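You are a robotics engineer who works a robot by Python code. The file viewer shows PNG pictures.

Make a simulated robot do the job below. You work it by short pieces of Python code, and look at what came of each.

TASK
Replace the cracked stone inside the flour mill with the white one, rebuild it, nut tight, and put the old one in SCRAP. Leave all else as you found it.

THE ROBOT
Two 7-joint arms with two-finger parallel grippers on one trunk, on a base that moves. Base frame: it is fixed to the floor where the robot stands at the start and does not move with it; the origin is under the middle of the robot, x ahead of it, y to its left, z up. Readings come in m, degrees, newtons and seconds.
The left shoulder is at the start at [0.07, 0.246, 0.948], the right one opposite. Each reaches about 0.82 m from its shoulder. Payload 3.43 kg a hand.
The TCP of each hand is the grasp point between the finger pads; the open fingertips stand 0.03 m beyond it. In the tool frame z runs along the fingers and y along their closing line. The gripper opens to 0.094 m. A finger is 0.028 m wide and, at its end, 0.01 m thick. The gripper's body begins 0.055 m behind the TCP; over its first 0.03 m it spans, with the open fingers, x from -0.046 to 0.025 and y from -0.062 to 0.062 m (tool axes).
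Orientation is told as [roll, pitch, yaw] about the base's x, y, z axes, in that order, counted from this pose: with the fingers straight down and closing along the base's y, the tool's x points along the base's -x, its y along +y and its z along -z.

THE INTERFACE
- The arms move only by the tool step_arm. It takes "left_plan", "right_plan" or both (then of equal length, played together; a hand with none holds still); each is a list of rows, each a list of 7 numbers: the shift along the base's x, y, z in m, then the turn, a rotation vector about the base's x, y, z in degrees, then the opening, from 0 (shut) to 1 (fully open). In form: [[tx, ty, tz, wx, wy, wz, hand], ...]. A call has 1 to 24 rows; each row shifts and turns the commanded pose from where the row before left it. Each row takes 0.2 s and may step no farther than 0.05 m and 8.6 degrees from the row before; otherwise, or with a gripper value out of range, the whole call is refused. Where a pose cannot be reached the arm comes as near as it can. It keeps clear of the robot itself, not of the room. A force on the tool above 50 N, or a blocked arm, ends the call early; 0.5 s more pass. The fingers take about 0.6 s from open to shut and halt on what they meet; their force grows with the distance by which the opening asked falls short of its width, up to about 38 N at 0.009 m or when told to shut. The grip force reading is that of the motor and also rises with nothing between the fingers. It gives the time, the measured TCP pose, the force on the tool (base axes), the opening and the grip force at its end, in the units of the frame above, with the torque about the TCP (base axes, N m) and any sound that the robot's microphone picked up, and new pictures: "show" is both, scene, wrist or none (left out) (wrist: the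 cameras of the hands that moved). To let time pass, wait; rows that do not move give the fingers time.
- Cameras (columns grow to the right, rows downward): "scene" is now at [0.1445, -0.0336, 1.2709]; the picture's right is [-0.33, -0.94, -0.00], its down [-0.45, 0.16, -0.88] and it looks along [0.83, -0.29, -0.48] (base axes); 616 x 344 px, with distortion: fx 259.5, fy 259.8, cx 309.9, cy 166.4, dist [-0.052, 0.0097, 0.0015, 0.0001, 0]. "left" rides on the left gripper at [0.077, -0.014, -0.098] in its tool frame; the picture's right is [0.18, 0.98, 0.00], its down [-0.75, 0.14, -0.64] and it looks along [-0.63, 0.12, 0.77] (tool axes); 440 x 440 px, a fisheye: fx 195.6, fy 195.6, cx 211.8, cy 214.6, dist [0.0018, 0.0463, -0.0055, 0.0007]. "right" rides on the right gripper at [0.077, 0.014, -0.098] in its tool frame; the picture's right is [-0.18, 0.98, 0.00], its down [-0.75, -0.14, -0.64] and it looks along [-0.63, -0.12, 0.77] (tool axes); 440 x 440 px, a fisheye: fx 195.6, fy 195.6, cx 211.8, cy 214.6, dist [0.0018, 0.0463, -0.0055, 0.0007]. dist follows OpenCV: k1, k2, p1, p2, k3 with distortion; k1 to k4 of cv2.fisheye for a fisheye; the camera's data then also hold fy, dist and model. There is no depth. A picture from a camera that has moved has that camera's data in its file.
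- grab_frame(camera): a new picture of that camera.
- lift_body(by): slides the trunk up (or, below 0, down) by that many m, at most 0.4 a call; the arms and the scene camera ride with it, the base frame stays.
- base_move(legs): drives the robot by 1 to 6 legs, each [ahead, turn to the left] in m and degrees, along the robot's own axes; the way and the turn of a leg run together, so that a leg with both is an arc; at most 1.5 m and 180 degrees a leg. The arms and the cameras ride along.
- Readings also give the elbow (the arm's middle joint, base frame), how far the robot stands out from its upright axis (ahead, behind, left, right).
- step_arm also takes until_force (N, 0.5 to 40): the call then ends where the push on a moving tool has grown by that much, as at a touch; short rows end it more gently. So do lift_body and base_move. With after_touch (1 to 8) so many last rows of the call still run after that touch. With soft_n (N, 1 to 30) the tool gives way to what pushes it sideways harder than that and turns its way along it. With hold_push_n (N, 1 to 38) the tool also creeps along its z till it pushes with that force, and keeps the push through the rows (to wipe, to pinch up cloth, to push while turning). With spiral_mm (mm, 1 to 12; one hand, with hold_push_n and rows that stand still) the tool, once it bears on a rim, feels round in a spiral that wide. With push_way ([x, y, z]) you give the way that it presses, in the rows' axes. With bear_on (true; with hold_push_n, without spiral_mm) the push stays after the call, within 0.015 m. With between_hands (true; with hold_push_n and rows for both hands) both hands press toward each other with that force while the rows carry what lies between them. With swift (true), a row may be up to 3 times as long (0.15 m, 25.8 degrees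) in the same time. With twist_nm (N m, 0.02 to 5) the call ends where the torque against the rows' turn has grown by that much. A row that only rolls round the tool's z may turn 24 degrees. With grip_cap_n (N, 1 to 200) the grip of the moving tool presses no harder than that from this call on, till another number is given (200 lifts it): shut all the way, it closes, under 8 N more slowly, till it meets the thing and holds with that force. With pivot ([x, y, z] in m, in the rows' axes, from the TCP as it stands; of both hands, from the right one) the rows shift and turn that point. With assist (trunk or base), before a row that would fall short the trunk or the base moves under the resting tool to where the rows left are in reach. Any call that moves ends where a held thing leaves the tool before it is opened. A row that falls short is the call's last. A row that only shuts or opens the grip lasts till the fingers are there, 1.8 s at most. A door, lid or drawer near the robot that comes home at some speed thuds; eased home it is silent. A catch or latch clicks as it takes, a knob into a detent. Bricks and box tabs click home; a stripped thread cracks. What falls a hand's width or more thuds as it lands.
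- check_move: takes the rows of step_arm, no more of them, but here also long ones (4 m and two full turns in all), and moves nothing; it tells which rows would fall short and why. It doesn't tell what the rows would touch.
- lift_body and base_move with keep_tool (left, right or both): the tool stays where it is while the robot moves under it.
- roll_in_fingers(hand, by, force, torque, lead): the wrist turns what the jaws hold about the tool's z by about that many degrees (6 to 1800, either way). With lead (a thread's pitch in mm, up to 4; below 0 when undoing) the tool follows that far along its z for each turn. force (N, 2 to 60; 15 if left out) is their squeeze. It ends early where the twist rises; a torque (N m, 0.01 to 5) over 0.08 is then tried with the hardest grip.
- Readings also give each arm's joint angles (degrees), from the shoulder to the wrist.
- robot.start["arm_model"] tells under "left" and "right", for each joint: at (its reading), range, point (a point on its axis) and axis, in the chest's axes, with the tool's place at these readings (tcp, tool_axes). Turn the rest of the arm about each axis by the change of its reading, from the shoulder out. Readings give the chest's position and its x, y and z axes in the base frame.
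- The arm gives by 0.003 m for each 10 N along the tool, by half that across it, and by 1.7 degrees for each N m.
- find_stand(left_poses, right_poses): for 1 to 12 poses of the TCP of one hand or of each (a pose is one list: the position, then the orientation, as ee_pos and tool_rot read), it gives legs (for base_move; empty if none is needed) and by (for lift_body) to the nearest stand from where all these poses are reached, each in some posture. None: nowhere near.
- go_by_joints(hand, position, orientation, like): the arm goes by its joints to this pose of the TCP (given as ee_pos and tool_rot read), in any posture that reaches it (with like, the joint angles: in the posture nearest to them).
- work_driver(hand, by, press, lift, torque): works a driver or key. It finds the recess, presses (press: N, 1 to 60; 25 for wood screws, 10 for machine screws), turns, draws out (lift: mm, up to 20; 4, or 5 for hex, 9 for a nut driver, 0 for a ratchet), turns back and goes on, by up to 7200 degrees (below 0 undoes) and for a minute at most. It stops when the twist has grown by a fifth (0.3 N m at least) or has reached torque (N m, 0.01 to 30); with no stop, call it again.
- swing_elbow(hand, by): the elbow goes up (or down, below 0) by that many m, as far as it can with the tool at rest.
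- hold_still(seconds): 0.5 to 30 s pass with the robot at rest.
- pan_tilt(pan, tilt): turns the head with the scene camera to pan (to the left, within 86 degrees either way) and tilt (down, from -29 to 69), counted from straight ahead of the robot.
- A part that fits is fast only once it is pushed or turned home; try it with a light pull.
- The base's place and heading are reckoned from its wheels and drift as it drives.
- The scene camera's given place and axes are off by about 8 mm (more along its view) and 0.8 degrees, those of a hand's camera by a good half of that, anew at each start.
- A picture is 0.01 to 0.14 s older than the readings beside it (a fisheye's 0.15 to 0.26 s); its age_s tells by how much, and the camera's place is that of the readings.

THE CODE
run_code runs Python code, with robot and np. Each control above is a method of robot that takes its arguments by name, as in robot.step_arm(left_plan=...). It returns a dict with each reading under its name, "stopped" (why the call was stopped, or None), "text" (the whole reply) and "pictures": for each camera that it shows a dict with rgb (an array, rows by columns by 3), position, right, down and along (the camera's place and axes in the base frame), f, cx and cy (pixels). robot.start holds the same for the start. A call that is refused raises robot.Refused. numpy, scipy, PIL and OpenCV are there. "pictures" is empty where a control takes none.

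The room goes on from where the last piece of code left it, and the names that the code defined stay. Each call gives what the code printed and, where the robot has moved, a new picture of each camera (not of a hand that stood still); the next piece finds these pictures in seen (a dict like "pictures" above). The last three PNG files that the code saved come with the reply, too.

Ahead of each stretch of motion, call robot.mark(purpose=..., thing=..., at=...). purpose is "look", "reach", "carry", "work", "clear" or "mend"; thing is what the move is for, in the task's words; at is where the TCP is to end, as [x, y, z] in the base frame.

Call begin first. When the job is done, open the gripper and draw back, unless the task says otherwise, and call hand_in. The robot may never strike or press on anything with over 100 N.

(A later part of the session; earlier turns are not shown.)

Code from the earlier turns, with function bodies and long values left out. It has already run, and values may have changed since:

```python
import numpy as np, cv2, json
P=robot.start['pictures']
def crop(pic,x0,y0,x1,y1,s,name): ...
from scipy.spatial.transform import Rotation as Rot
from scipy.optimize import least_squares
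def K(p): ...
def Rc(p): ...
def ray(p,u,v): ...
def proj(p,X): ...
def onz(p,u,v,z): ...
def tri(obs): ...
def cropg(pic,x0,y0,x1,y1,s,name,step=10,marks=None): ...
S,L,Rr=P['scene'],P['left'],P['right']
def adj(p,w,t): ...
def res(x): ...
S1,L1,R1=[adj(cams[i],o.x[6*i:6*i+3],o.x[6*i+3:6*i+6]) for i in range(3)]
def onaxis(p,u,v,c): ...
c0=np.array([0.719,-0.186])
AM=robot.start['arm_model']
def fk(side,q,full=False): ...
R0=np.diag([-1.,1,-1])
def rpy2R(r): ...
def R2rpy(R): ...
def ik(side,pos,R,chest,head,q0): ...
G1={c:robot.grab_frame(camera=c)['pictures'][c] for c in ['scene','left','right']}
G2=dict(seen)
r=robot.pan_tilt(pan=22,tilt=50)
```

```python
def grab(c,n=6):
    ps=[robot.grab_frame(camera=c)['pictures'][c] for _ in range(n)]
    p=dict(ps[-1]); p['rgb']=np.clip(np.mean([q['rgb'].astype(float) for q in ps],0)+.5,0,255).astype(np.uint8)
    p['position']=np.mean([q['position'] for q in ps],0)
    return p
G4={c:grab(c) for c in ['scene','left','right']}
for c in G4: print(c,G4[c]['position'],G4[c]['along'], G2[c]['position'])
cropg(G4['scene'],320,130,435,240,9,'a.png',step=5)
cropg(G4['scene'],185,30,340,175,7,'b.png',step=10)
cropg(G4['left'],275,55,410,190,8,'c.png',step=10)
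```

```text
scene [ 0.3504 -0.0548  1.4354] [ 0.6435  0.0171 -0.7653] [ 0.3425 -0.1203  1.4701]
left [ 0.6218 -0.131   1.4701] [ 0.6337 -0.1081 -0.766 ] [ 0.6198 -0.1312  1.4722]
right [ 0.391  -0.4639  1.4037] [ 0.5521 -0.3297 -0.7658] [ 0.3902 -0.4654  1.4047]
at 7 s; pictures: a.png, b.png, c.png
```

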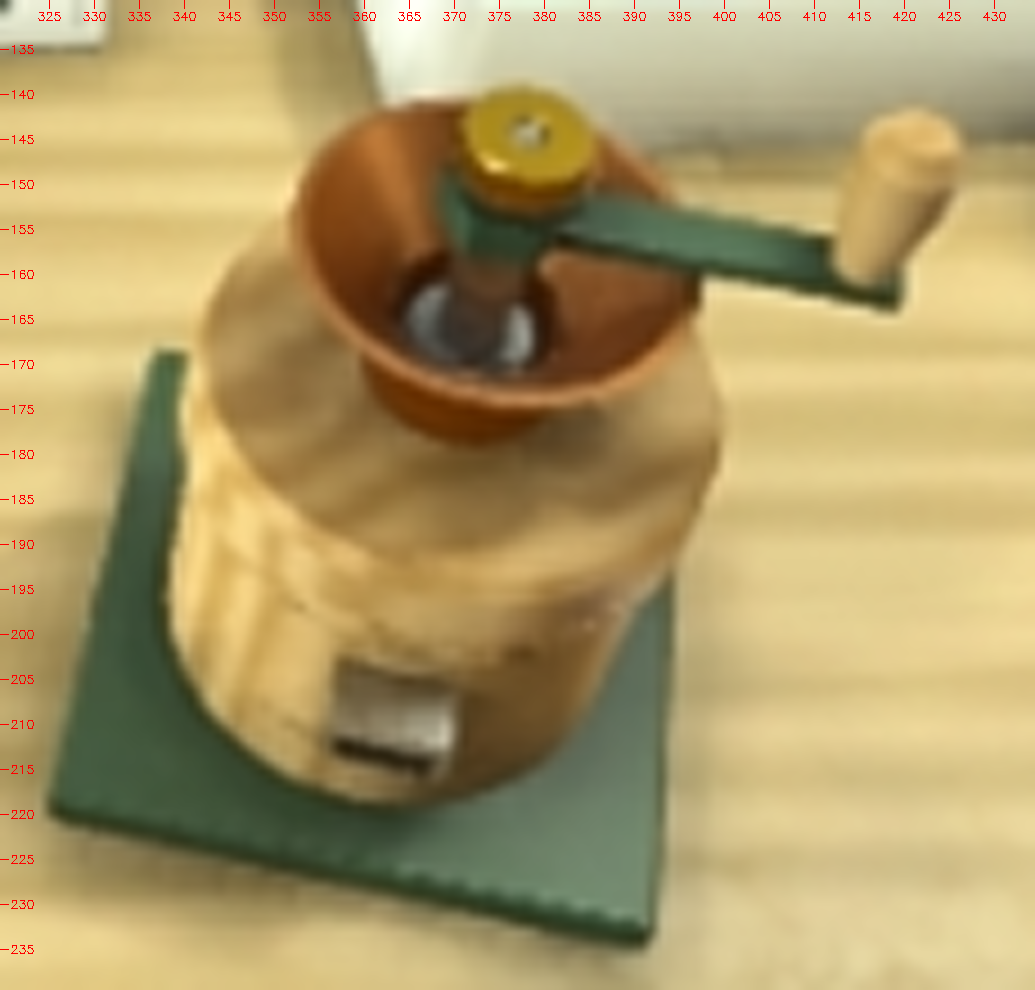

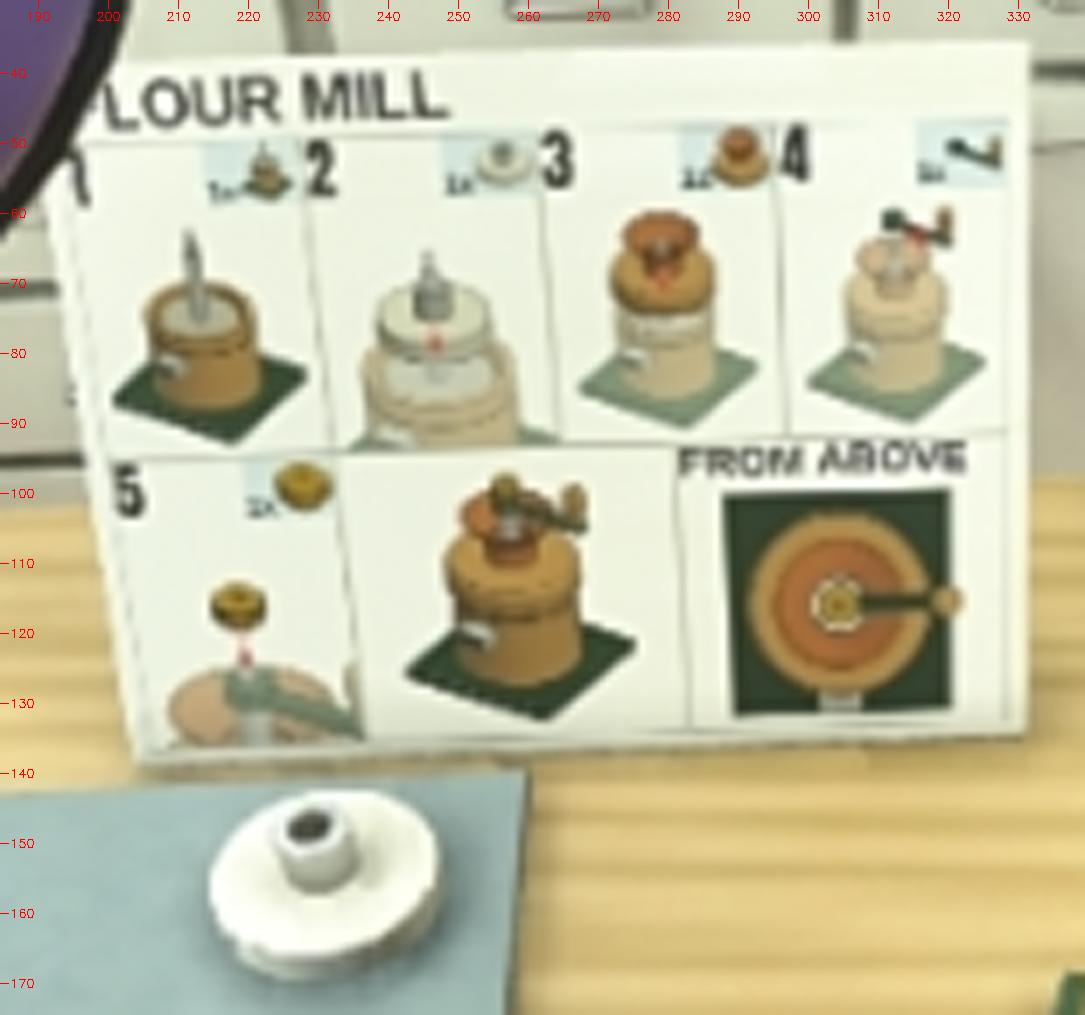

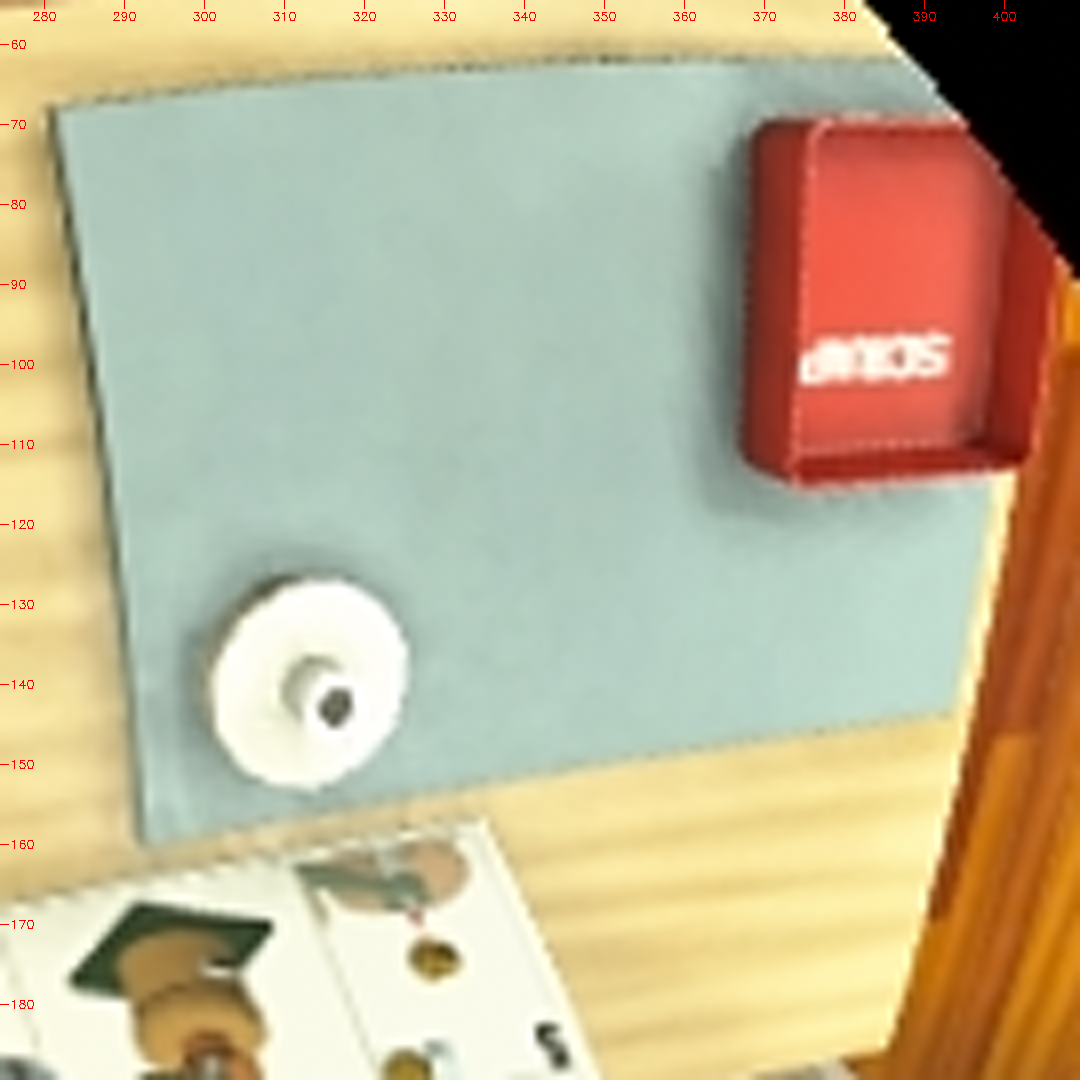

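```python
cropg(G4['scene'],120,130,280,250,6,'a.png',step=10)
cropg(G4['right'],360,60,440,240,6,'b.png',step=10)
cropg(G4['left'],225,150,380,290,7,'c.png',step=10)
```

```text
at 7 s; pictures: a.png, b.png, c.png
```

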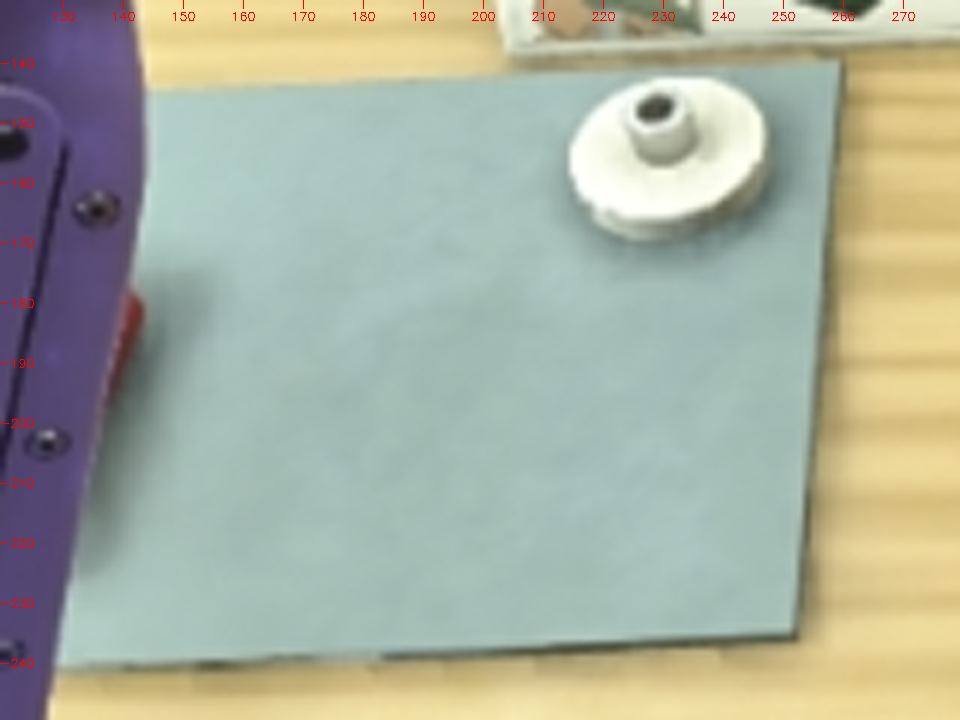

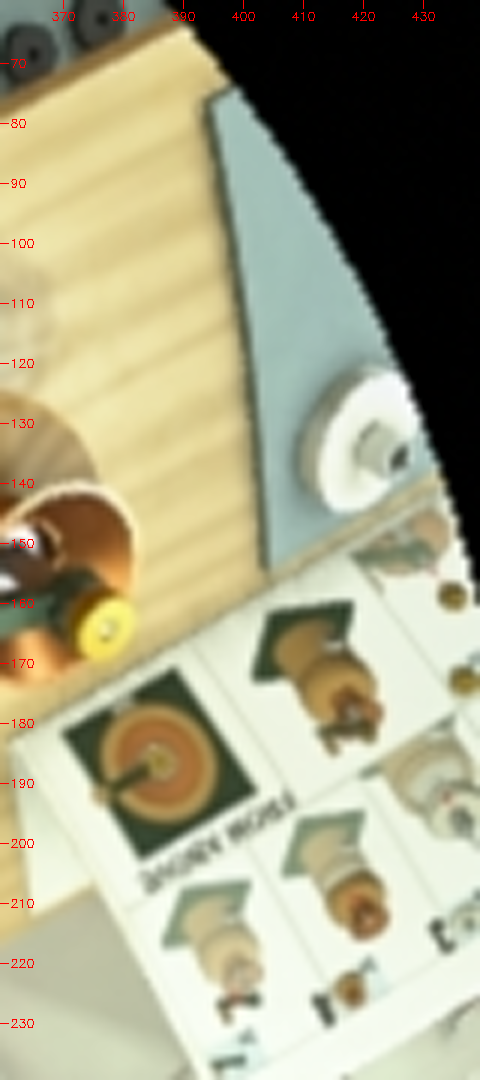

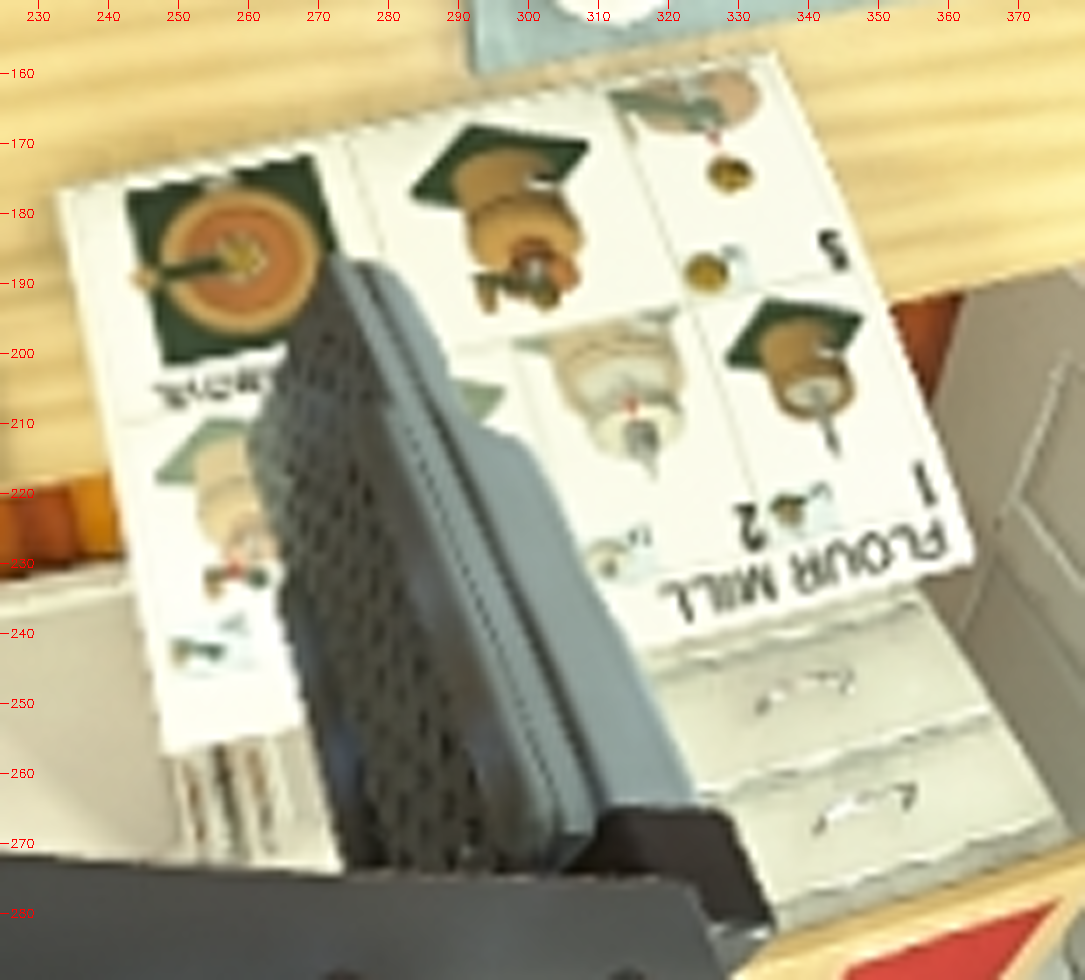

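```python
cropg(G1['scene'],100,130,380,300,4,'a.png',step=10)
cropg(G1['left'],80,110,350,240,4,'b.png',step=10)
cropg(G1['right'],230,130,420,300,5,'c.png',step=10)
```

```text
at 7 s; pictures: a.png, b.png, c.png
```

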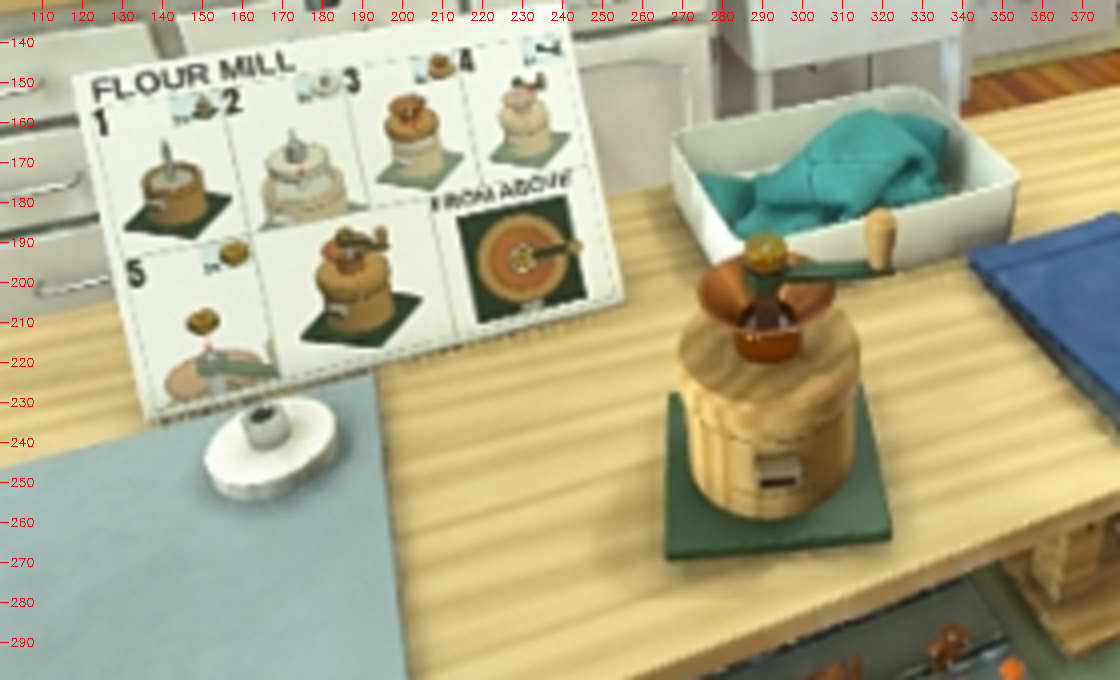

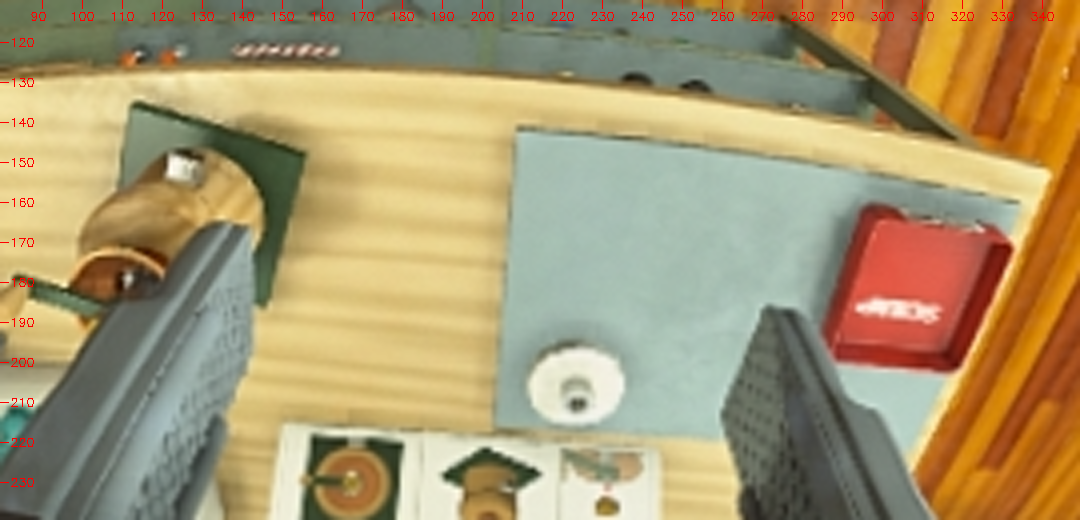

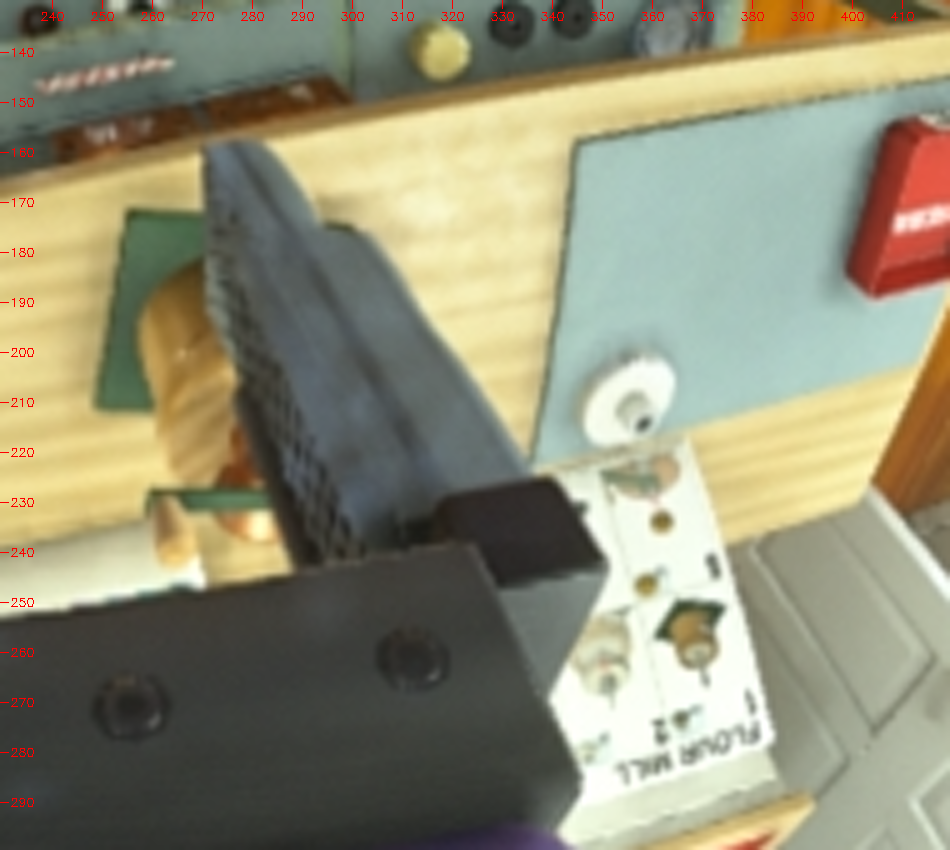

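```python
cropg(G4['left'],50,150,350,310,4,'a.png',step=10)
cropg(G4['right'],60,145,360,305,4,'b.png',step=10)
cropg(S,20,40,210,160,6,'c.png',step=10)
```

```text
at 7 s; pictures: a.png, b.png, c.png
```

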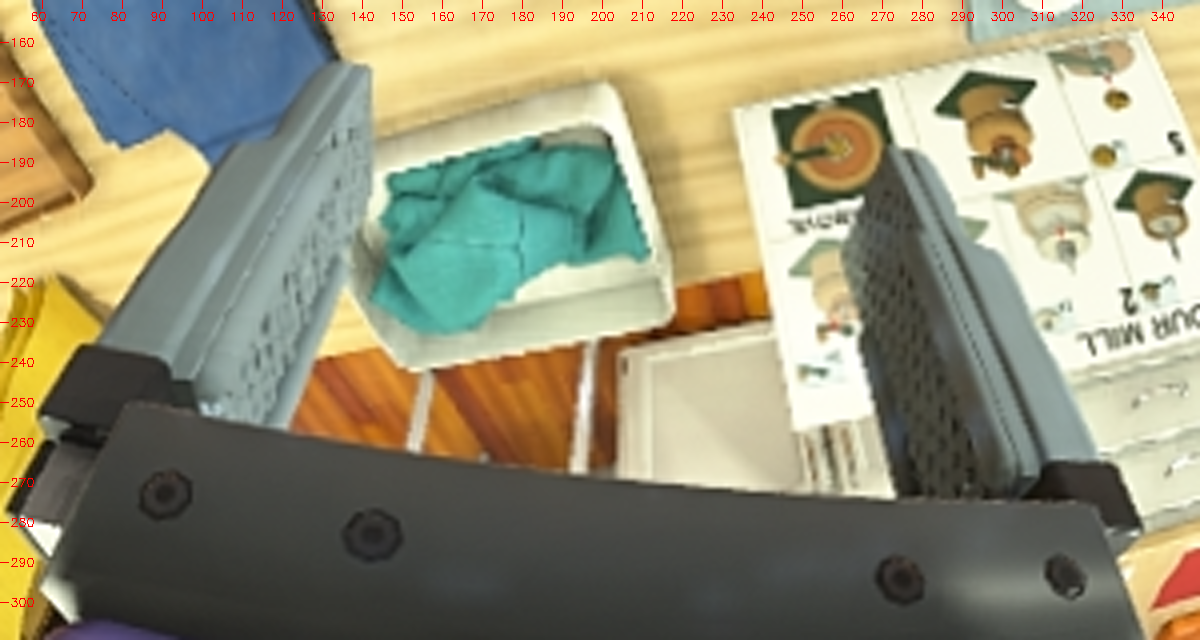

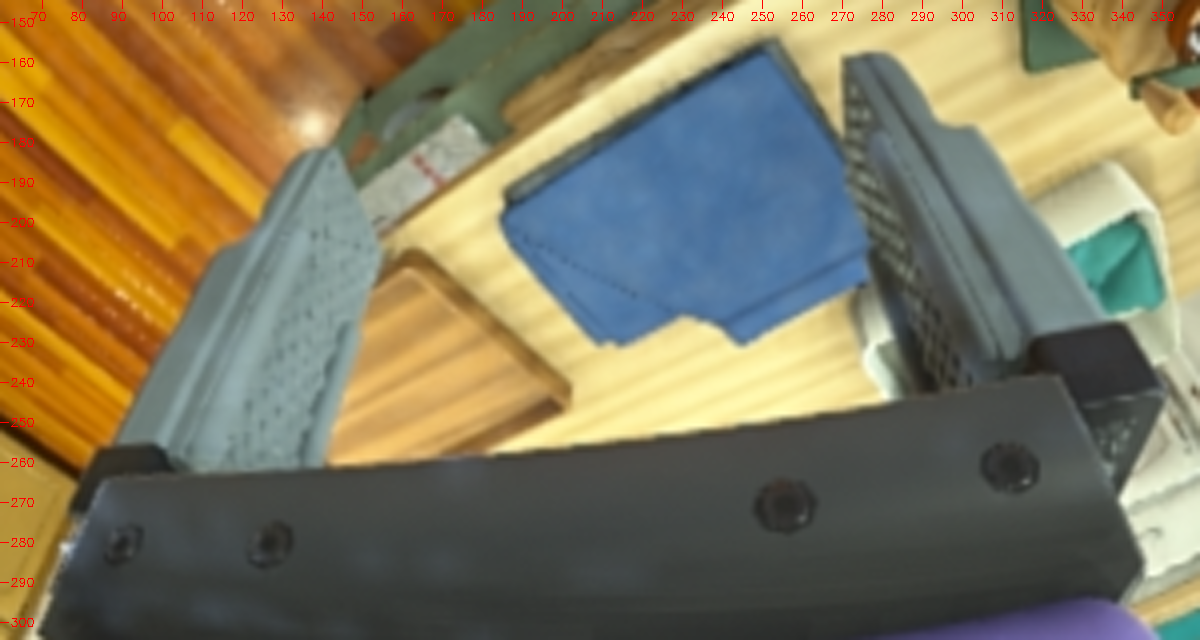

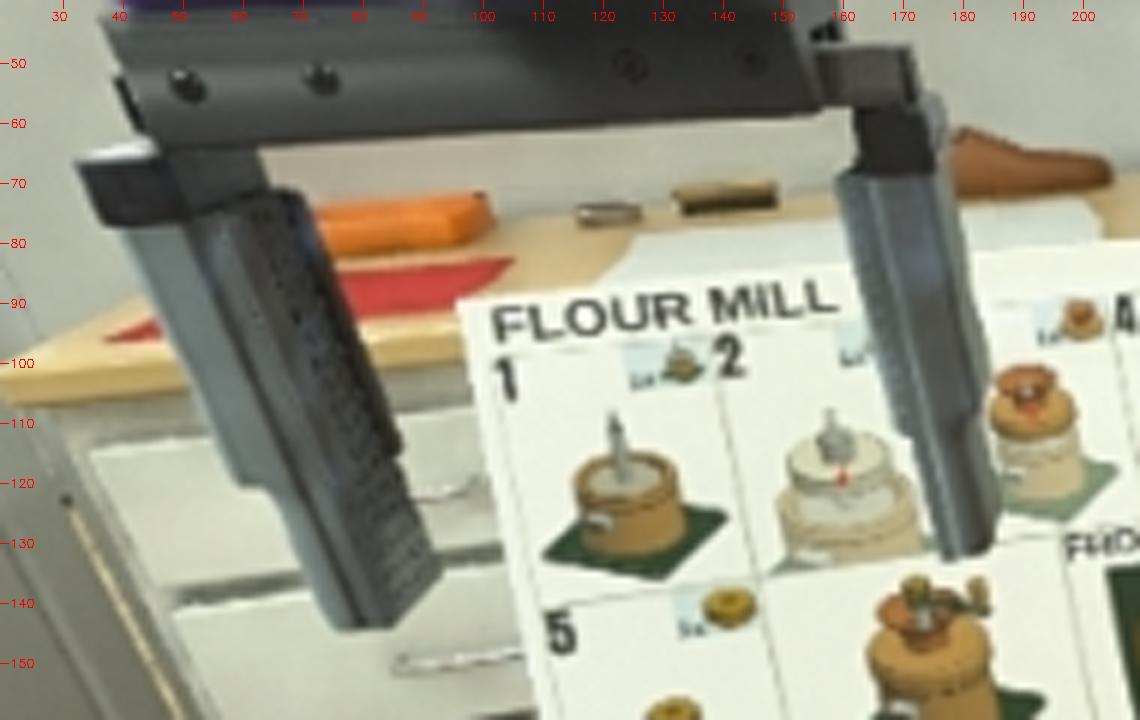

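```python
st=robot.start
def toolpose(r,h): return np.array(r[h+'_ee_pos']),rpy2R(r[h+'_tool_rot'])
for h in ['left','right']:
    for rr,pp in [(st,P[h]),(r,G4[h])]:
        T,A=toolpose(rr,h); print(h,A.T@(pp['position']-T),(A.T@Rc(pp)).T.ravel())
def mount(h):
    s=1 if h=='left' else -1
    T,A=toolpose(st,h); R=A.T@Rc(P[h]); T2,A2=toolpose(r,h); R2=A2.T@Rc(G4[h])
    Rm=Rot.from_matrix([R,R2]).mean().as_matrix()
    q=dict(P[h]); q['position']=np.array([0.077,-0.014*s,-0.098]); q['right'],q['down'],q['along']=Rm.T
    return q
MT={h:mount(h) for h in ['left','right']}
```

```text
left [ 0.0759 -0.015  -0.0977] [ 0.1853  0.9827 -0.0006 -0.7538  0.1417 -0.6416 -0.6306  0.1193  0.767 ]
left [ 0.076  -0.0121 -0.0969] [ 0.187   0.9824 -0.001  -0.7537  0.1428 -0.6415 -0.6301  0.1207  0.7671]
right [ 0.0763  0.0141 -0.0981] [-0.1835  0.983  -0.0023 -0.7538 -0.1422 -0.6416 -0.6311 -0.116   0.7671]
right [ 0.0785  0.0159 -0.0971] [-0.1873  0.9824 -0.0018 -0.7531 -0.1446 -0.6417 -0.6306 -0.1188  0.7669]
at 7 s; pictures: none, as the robot has not moved
```

```python
def nomR(s):
    M=np.array([[0.185*s,0.983,0],[-0.7537,0.142*s,-0.6416],[-0.6306,0.1188*s,0.767]]).T
    U,_,Vt=np.linalg.svd(M); return U@Vt
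for h,s in [('left',1),('right',-1)]:
    MT[h]['right'],MT[h]['down'],MT[h]['along']=nomR(s).T
# views: name -> (cam, pic, stand)
V={'S0':('scene',S,0),'L0':('left',L,0),'R0':('right',Rr,0),'S1':('scene',G1['scene'],0),'L1':('left',G1['left'],0),'R1':('right',G1['right'],0),
   'S2':('scene',G2['scene'],1),'S4':('scene',G4['scene'],1),'L4':('left',G4['left'],1),'R4':('right',G4['right'],1)}
OB={'m1':{'S0':(183.7,247.2),'L0':(207.9,168),'R0':(378.9,188.7),'L1':(208.7,142),'R1':(345,158.3),'S4':(252.3,235),'L4':(281.5,68.2),'R4':(394.3,77)},
 'm2':{'S0':(180.7,175.5),'L0':(201.7,252.5),'S1':(193.3,223),'L1':(203,216.3),'S4':(259.4,139.7),'L4':(292.5,160),'R4':(404.3,154.5)},
 'wh':{'S0':(147.3,180.3),'L0':(226.8,250),'R0':(383.5,249.5),'S1':(165,233),'L1':(223.7,210.3),'R1':(358.2,214.3),'S4':(228.6,147.6),'L4':(316.5,142.8),'R4':(426,136)},
 'pNR':{'S0':(325.3,209.7),'L0':(82.3,160),'R0':(268.3,210),'S1':(322.3,261.5),'L1':(112.3,136),'R1':(255,172.7),'S4':(391.7,232.5),'L4':(170.5,88.7),'R4':(312.5,116.2)},
 'pNL':{'S0':(260,214),'S1':(265.7,266.7),'L1':(155.7,148.3),'S4':(325.2,218.5),'L4':(226.5,89),'R4':(357.9,108)},
 'pFR':{'S0':(316,175.7),'R1':(248.5,211.3),'L4':(172.5,138.5),'R4':(316.3,162.7)},
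 'pFL':{'S0':(261.8,179),'S1':(266.7,228),'L1':(146,186.5),'S4':(336.8,168.8),'L4':(222.8,139.3)},
 'nut':{'S0':(289,123.5),'S1':(291,191.5),'S4':(378.2,144.4),'L4':(192.5,130.7),'R4':(377.7,164.3)},
 'knob':{'S0':(322.2,115.3),'S1':(319.7,183.7),'S4':(421.2,144.7),'L4':(153.7,134),'R4':(353.5,174.5)},
 'cnut':{'S0':(132.3,159.5),'R0':(383.5,268),'S1':(150,209.7),'L1':(231,236),'R1':(361.8,233.8),'S4':(218.6,116),'L4':(328.7,174.3),'R4':(434.8,158.7)},
 'cnut2':{'S0':(141.2,140.7),'R0':(379.7,283),'S1':(158,192.7),'R1':(358.7,246.3),'S4':(227.6,98.8),'L4':(325.4,188.4),'R4':(437,173)},
 'ctop':{'S0':(222.2,146.5),'S1':(229.7,193.7),'L1':(167.3,229.5),'S2':(118.7,273.7),'S4':(304.2,115.9),'L4':(258.8,186.3),'R4':(385.7,186.5)},
 'cTR':{'S0':(234.3,77.5),'S2':(118,179),'S4':(331.4,35.5),'L4':(248.2,257.3)},
 'cTL':{'S0':(95.8,89.3),'S1':(117.7,148.5),'R0':(404.8,318.3),'R1':(384.5,278.7),'L4':(364,230.3)},
}
TO={'left':{'tn-':(142,166),'tn+':(270.5,186),'tf-':(142.7,196),'tf+':(260,212),'so-':(91,273),'si-':(142.5,283),'si+':(274.7,294.3),'so+':(315.7,293.5)},
    'right':{'tn-':(142.5,181.5),'tn+':(270.5,159),'tf-':(155,208),'tf+':(271,190),'so-':(90,280.5),'si-':(127,280.5),'si+':(255.7,271),'so+':(312,261.3)}}
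SG={'so+':(50.7,53.7),'si+':(73,52.5),'si-':(124.3,50.3),'so-':(144.7,49.5),'tn+':(85,143.7),'tf+':(93.3,135),'tn-':(176.3,132.7)}
def toolpts(g):
    a,zt_,sx,sz,so,si=g; d={}
    for s,n in [(1,'+'),(-1,'-')]:
        d['tn'+n]=[a,0.047*s,zt_]; d['tf'+n]=[-a,0.047*s,zt_]; d['so'+n]=[sx,so*s,sz]; d['si'+n]=[sx,si*s,sz]
    return d
CI={'scene':0,'left':1,'right':2}
def bundle(V,OB,extra=None,ne=0,e0=None):
    vn=list(V); pn=list(OB)
    X0=np.array([tri([(V[v][1],*uv) for v,uv in OB[n].items()])[0] for n in pn])
    n1=18+3+6; n2=n1+6*len(vn); n3=n2+3*len(pn)
    def views(x):
        out={}
        for i,v in enumerate(vn):
            c,p,sd=V[v]; k=CI[c]; q=adj(p,x[6*k:6*k+3],x[6*k+3:6*k+6]); e=x[n1+6*i:n1+6*i+6]; q=adj(q,e[:3],e[3:])
            if sd==0:
                Z=Rot.from_rotvec([0,0,x[20]]).as_matrix(); q['position']=Z@q['position']+[x[18],x[19],0]
                for a in ['right','down','along']: q[a]=Z@q[a]
            out[v]=q
        return out
    def res(x):
        vs=views(x); X=x[n2:n3].reshape(-1,3); r=[]
        for j,n in enumerate(pn):
            for v,uv in OB[n].items(): r+=list((proj(vs[v],X[j])[0]-uv)/0.4)
        tp=toolpts(x[21:27])
        for h in ['left','right']:
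            k=CI[h]; q=adj(MT[h],x[6*k:6*k+3],x[6*k+3:6*k+6])
            for n,uv in TO[h].items(): r+=list((proj(q,tp[n])[0]-uv)/(0.5 if n[0]=='s' else 0.9))
        q=adj(L,np.zeros(3),np.zeros(3)); T,A=np.array([0.4847,0.0675,1.173]),rpy2R([0,-.1,-.1])
        qs=adj(S,x[0:3],x[3:6])
        for n,uv in SG.items(): r+=list((proj(qs,T+A@tp[n])[0]-uv)/1.0)
        for i,s in enumerate([1,.55,.55]): r+=list(x[6*i:6*i+3]/np.radians(.6*s))+list(x[6*i+3:6*i+6]/(.006*s))
        r+=[x[18]/.008,x[19]/.008,x[20]/np.radians(.7),(x[22]-0.03)/.0007]
        e=x[n1:n2].reshape(-1,6); r+=list((e[:,:3]/np.radians(.08)).ravel())+list((e[:,3:]/.001).ravel())
        D=dict(zip(pn,X)); r.append((D['m1'][2]-D['m2'][2])/.0005)
        for k in ['pNL','pFR','pFL']: r.append((D[k][2]-D['pNR'][2])/.0005)
        r+=list(((D['pNL']+D['pNR']+D['pFL']+D['pFR'])[:2]/4-D['nut'][:2])/.001)
        if extra: r+=list(extra(vs,D,x[n3:]))
        return np.array(r)
    x0=np.r_[np.zeros(21),[0.012,0.03,0.025,-0.065,0.04,0.02],np.zeros(6*len(vn)),X0.ravel(),e0 if ne else []]
    o=least_squares(res,x0,loss='soft_l1',x_scale=0.001,max_nfev=40)
    vs=views(o.x); D=dict(zip(pn,o.x[n2:n3].reshape(-1,3)))
    C=np.linalg.inv(o.jac.T@o.jac); sd=np.sqrt(np.diag(C))
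    print('rms',np.sqrt(np.mean(o.fun**2)))
    for i in range(3): print(np.degrees(o.x[6*i:6*i+3]),o.x[6*i+3:6*i+6],np.degrees(sd[6*i:6*i+3]),sd[6*i+3:6*i+6])
    print('odo',o.x[18:21],'tool',o.x[21:27])
    for j,n in enumerate(pn): print(n,D[n],sd[n2+3*j:n2+3*j+3],{v:np.round(proj(vs[v],D[n])[0]-uv,1).tolist() for v,uv in OB[n].items() if np.abs(proj(vs[v],D[n])[0]-uv).max()>0.8})
    return o.x,vs,D,o.x[n3:]
import time; t0=time.time()
XB,VS,D,_=bundle(V,OB); print(time.time()-t0)
def cal(p,c):
    k=CI[c]; return adj(p,XB[6*k:6*k+3],XB[6*k+3:6*k+6])
tp=toolpts(XB[21:27])
for h in ['left','right']: print({n:np.round(proj(cal(MT[h],h),tp[n])[0]-uv,1).tolist() for n,uv in TO[h].items()})
```

```text
rms 0.6093150839025065
[-0.9483  0.3544 -0.4393] [-0.0014  0.0072  0.0096] [0.1579 0.1803 0.1154] [0.0015 0.0014 0.0012]
[ 0.2133 -0.0161  0.4551] [ 0.004  -0.0034  0.0048] [0.1545 0.1468 0.113 ] [0.0003 0.0007 0.001 ]
[-0.1454 -0.6361  0.0593] [0.0051 0.0004 0.0047] [0.1494 0.1357 0.1078] [0.0003 0.0007 0.001 ]
odo [-0.0036  0.0019  0.0006] tool [ 0.013   0.0296  0.0231 -0.0631  0.0391  0.0215]
m1 [0.618  0.0914 0.8227] [0.0017 0.0017 0.0028] {}
m2 [0.9448 0.1225 0.8228] [0.0032 0.0022 0.0029] {}
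wh [0.8629 0.1934 0.8703] [0.0027 0.0023 0.0031] {}
pNR [ 0.6318 -0.2522  0.8292] [0.0016 0.0013 0.0026] {}
pNL [ 0.6668 -0.0876  0.8294] [0.0018 0.0014 0.0026] {}
pFR [ 0.7936 -0.2875  0.8292] [0.0022 0.0015 0.0026] {}
pFL [ 0.8293 -0.1232  0.8292] [0.0023 0.0016 0.0026] {}
nut [ 0.7298 -0.1875  1.0368] [0.0017 0.0012 0.0021] {}
knob [ 0.7139 -0.2686  1.0539] [0.0017 0.0013 0.0022] {'R4': [0.8, 0.5]}
cnut [0.9856 0.2523 0.884 ] [0.0036 0.0028 0.0034] {}
cnut2 [1.0144 0.219  0.9306] [0.0037 0.0027 0.0032] {}
ctop [ 1.0065 -0.0209  0.8763] [0.0036 0.0019 0.0035] {}
cTR [ 1.1368 -0.0983  1.079 ] [0.0054 0.0019 0.0033] {}
cTL [1.0957 0.3194 1.0845] [0.0051 0.0038 0.0033] {'S1': [-0.4, -0.8]}
32.74172353744507
{'tn-': [1.0, 0.4], 'tn+': [0.2, -0.0], 'tf-': [0.9, 0.2], 'tf+': [-0.2, 0.5], 'so-': [-0.2, 0.0], 'si-': [0.0, 0.2], 'si+': [-0.1, -0.1], 'so+': [-0.0, -0.2]}
{'tn-': [1.4, -0.7], 'tn+': [-0.6, -0.3], 'tf-': [0.6, -0.8], 'tf+': [-0.0, -0.8], 'so-': [0.2, 0.0], 'si-': [-0.3, 0.2], 'si+': [-0.1, -0.1], 'so+': [0.1, 0.1]}
at 7 s; pictures: none, as the robot has not moved
```

```python
c0=D['nut'][:2]
def circ(c,r_,z,n=60):
    t=np.linspace(0,2*np.pi,n,endpoint=False); return np.c_[c[0]+r_*np.cos(t),c[1]+r_*np.sin(t),np.full(n,z)]
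for n,uv in dict(nutL=(282.9,124),nutR=(295.2,124),nutbot=(284,128.5),hubL=(282.5,131),hubbot=(283,134.5),hopL=(270,138.5),hopR=(308.7,137.5),neckL=(280,155),neckR=(299.6,155),covL=(263.7,157),covR=(316.5,156),covbotL=(265,167),shaftL=(286,141),shaftR=(292.6,141),baseL=(268,194),baseR=(313.5,193)).items():
    print(n,np.round(onaxis(VS['S0'],*uv,c0),4))
def overlay(pic,pts,box,s,name,step=5):
    cropg(pic,*box,s,name,step=step,marks=proj(pic,pts))
M=np.vstack([circ(c0,.015,1.036,30),circ(c0,.015,1.026,30),circ(c0,.0155,1.009,30),circ(c0,.048,1.001),circ(c0,.025,.952),circ(c0,.025,.978),circ(c0,.068,.951,90),circ(c0,.068,.923,90),circ(c0,.064,.829,90)])
overlay(VS['S0'],M,(255,110,335,220),9,'a.png')
overlay(VS['S4'],M,(320,130,435,240),9,'b.png')
overlay(VS['R4'],M,(305,100,395,185),11,'c.png')
```

```text
nutL [1.0362 0.0146]
nutR [ 1.0355 -0.0155]
nutbot [1.0244 0.0124]
hubL [1.018  0.0163]
hubbot [1.0086 0.0155]
hopL [1.0002 0.0482]
hopR [ 1.0003 -0.0488]
neckL [0.9519 0.0256]
neckR [ 0.9502 -0.0254]
covL [0.9509 0.0676]
covR [ 0.9494 -0.0695]
covbotL [0.9212 0.0665]
shaftL [0.9906 0.0086]
shaftR [ 0.9901 -0.008 ]
baseL [0.8342 0.0648]
baseR [ 0.8312 -0.0635]
at 7 s; pictures: a.png, b.png, c.png
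```

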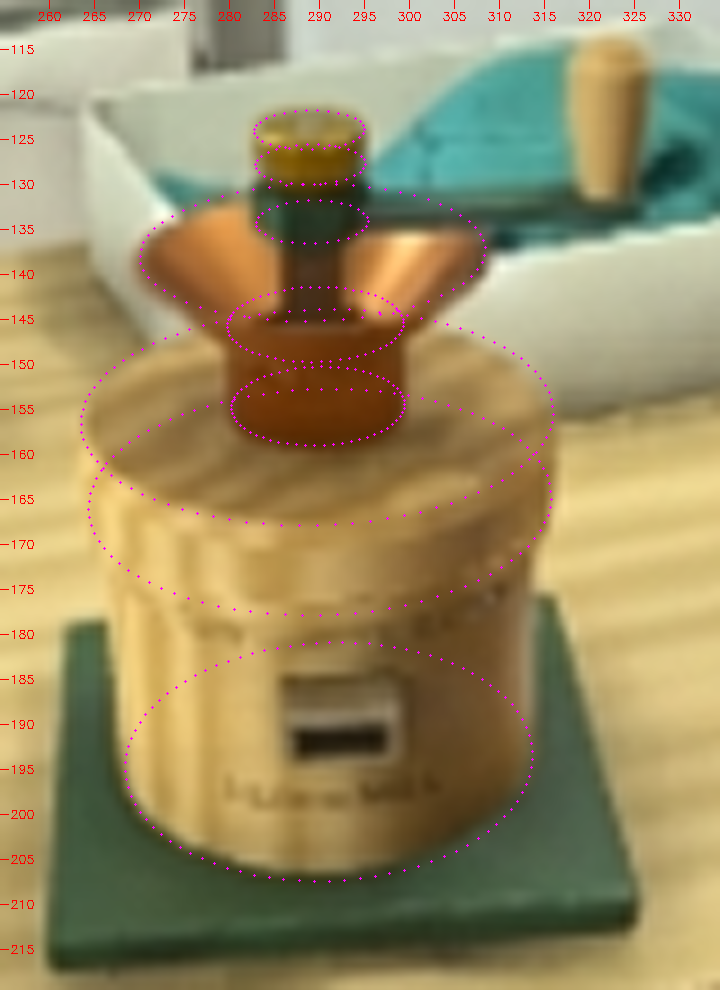

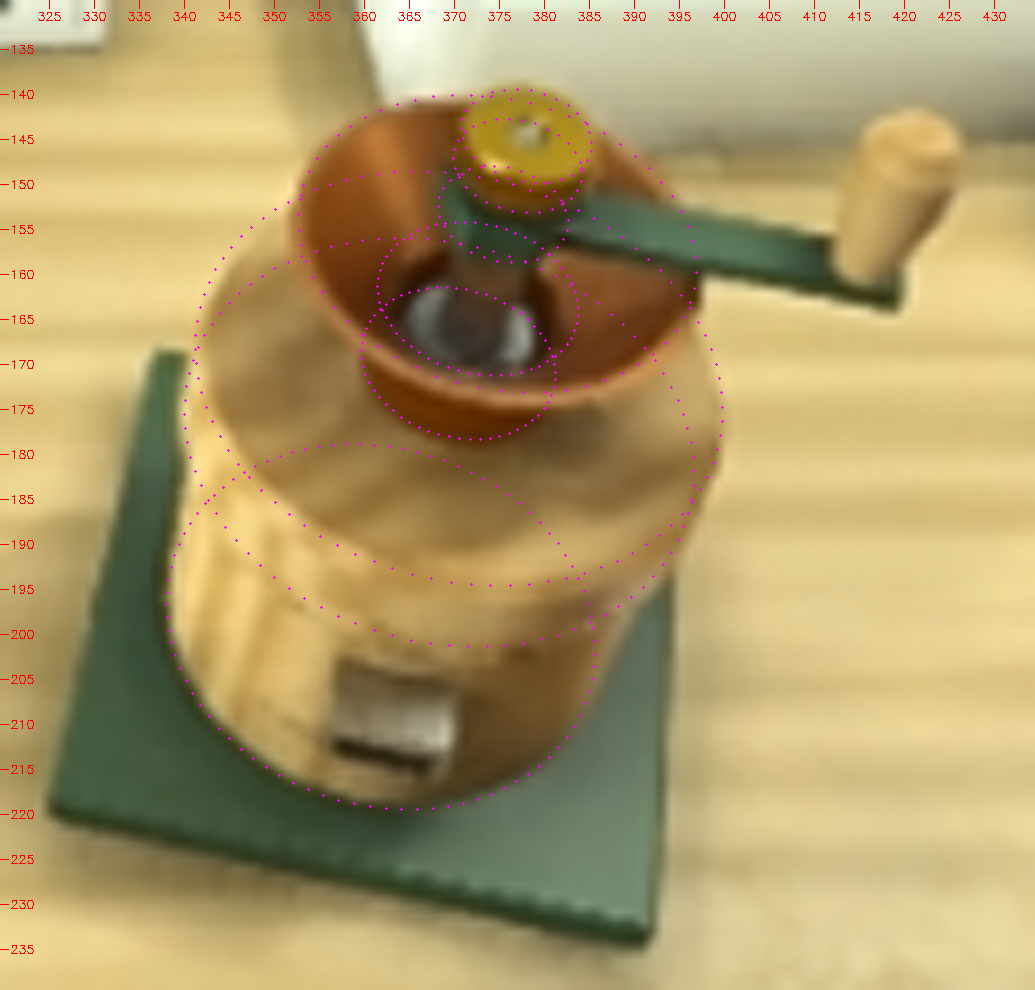

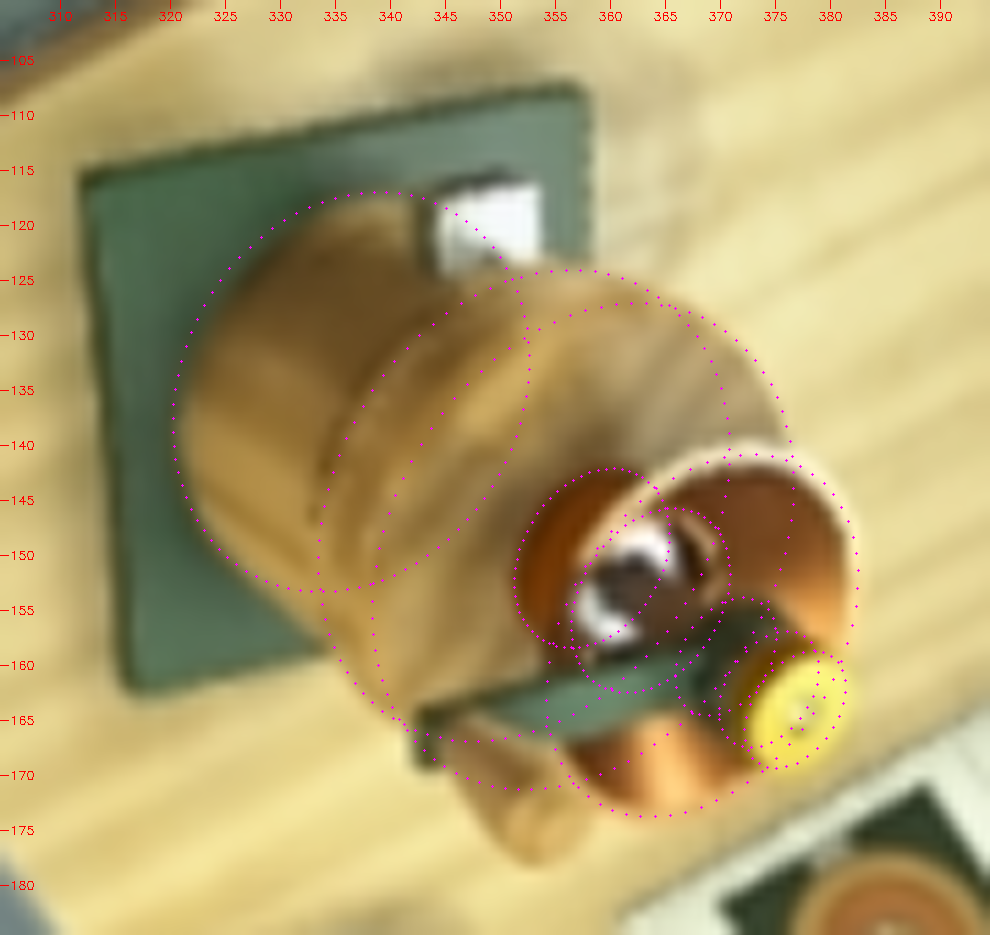

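```python
chest=np.array([0.2194,-0.0390,1.147]); head=-20.4
qL=np.array(r['left_joint angles']); qR=np.array(r['right_joint angles'])
def show(side,pos,rpy,q0):
    q,e=ik(side,pos,rpy2R(rpy),chest,head,q0); T,A,pts=fk(side,q,True)
    H=Rot.from_euler('z',head,degrees=True).as_matrix()
    print(side,np.round(pos,3),rpy,np.round(q),'err',round(e,1),'elbow',np.round(H@pts[3]+chest,3)); return q
for yaw in [-12,-45,-102,30,78]:
    q=show('left',[0.73,-0.1875,1.056],[0,0,yaw],qL)
q=show('left',[0.73,-0.1875,1.056],[0,0,-12],qL)
q1=show('left',[0.70,0.135,0.855],[0,0,-12],q)
q1=show('left',[0.66,0.28,0.855],[0,0,-12],q)
q1=show('left',[0.73,-0.1875,0.96],[0,-40,-30],q)
q1=show('left',[0.73,-0.1875,1.10],[0,-40,-30],q1)
q1=show('left',[0.863,0.193,0.87],[0,-40,0],q1)
q1=show('left',[0.69,0.5,0.87],[0,-40,30],q1)
for hd in [20,35,50]:
    d=np.array([np.cos(np.radians(hd)),np.sin(np.radians(hd))])
    q=qR
    for a in np.linspace(0.2,1,5):
        pos=(1-a)*np.array(r['right_ee_pos'])+a*np.r_[c0-0.12*d,0.966]
        q,e=ik('right',pos,rpy2R([0,-88*a,-20+(hd+20)*a]),chest,head,q)
    q=show('right',np.r_[c0-0.12*d,0.966],[0,-88,hd],q)
    q=show('right',np.r_[c0-0.017*d,0.966],[0,-88,hd],q)
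    q=show('right',np.r_[c0-0.017*d,1.10],[0,-88,hd],q)
    q=show('right',[0.68,-0.38,1.10],[0,-88,hd],q)
```

```text
left [ 0.73  -0.188  1.056] [0, 0, -12] [147. -14.  20.  81.  22. -75.  53.] err 0.0 elbow [0.505 0.031 1.366]
left [ 0.73  -0.188  1.056] [0, 0, -45] [139.   1.  37.  81.  -3. -79.  38.] err 0.0 elbow [0.56  0.083 1.351]
left [ 0.73  -0.188  1.056] [0, 0, -102] [122.  15.  63.  81. -27. -96.   3.] err 0.0 elbow [0.623 0.128 1.287]
left [ 0.73  -0.188  1.056] [0, 0, 30] [149. -21.  13.  81.  33. -76.  89.] err 0.0 elbow [0.484 0.008 1.363]
left [ 0.73  -0.188  1.056] [0, 0, 78] [149. -21.  13.  81.  33. -76. 137.] err 0.0 elbow [0.484 0.008 1.363]
left [ 0.73  -0.188  1.056] [0, 0, -12] [147. -14.  20.  81.  22. -75.  53.] err 0.0 elbow [0.505 0.031 1.366]
left [0.7   0.135 0.855] [0, 0, -12] [144.  14. -10. 124. -13. -21.  14.] err 0.0 elbow [0.575 0.173 1.354]
left [0.66  0.28  0.855] [0, 0, -12] [156.  30. -35. 129. -25. -19.  -2.] err 0.0 elbow [0.539 0.276 1.358]
left [ 0.73  -0.188  0.96 ] [0, -40, -30] [153. -21.  22. 114.  52.  10. -37.] err 0.0 elbow [0.469 0.009 1.371]
left [ 0.73  -0.188  1.1  ] [0, -40, -30] [ 155.   11.   40.  112.   94.   41. -116.] err 0.0 elbow [0.515 0.152 1.399]
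left [0.863 0.193 0.87 ] [0, -40, 0] [142.  63.   4. 114.  29.  42. -95.] err 0.0 elbow [0.559 0.373 1.233]
left [0.69 0.5  0.87] [0, -40, 30] [168.  44. -67. 119. -36.  28.  -1.] err 0.0 elbow [0.495 0.358 1.329]
right [ 0.617 -0.229  0.966] [0, -88, 20] [   0.   40.  145.  134. -162.  -26.   27.] err 17.8 elbow [ 0.163 -0.464  0.913]
right [ 0.714 -0.193  0.966] [0, -88, 20] [   9.   17.  143.  117. -162.  -29.   16.] err 0.0 elbow [ 0.239 -0.378  0.871]
right [ 0.714 -0.193  1.1  ] [0, -88, 20] [  24.   13.  145.  126. -151.  -55.   28.] err 0.0 elbow [ 0.31  -0.389  0.895]
right [ 0.68 -0.38  1.1 ] [0, -88, 20] [  33.   66.  145.  126. -129.  -17.   31.] err 0.0 elbow [ 0.195 -0.568  1.05 ]
right [ 0.632 -0.256  0.966] [0, -88, 35] [  21.   58.  130.  127. -157.   -2.   30.] err 0.0 elbow [ 0.191 -0.542  0.995]
right [ 0.716 -0.197  0.966] [0, -88, 35] [  35.   39.  120.  112. -155.  -10.   29.] err 0.0 elbow [ 0.286 -0.499  0.959]
right [ 0.716 -0.197  1.1  ] [0, -88, 35] [  52.   41.  123.  120. -138.  -27.   37.] err 0.0 elbow [ 0.321 -0.523  1.016]
right [ 0.68 -0.38  1.1 ] [0, -88, 35] [ 35.  65. 145. 116. -49. -24. -44.] err 0.0 elbow [ 0.203 -0.568  1.049]
right [ 0.653 -0.279  0.966] [0, -88, 50] [ 104.   53.   43.  113. -128.   42.    6.] err 0.0 elbow [ 0.3   -0.566  1.172]
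right [ 0.719 -0.201  0.966] [0, -88, 50] [  96.   37.   54.  103. -112.   36.   -1.] err 0.0 elbow [ 0.378 -0.524  1.154]
right [ 0.719 -0.201  1.1  ] [0, -88, 50] [ 115.   41.   55.  111. -107.   26.   14.] err 0.0 elbow [ 0.346 -0.532  1.23 ]
right [ 0.68 -0.38  1.1 ] [0, -88, 50] [ 136.   53.   25.  105. -144.   54.   36.] err 0.0 elbow [ 0.261 -0.555  1.261]
at 7 s; pictures: none, as the robot has not moved
```

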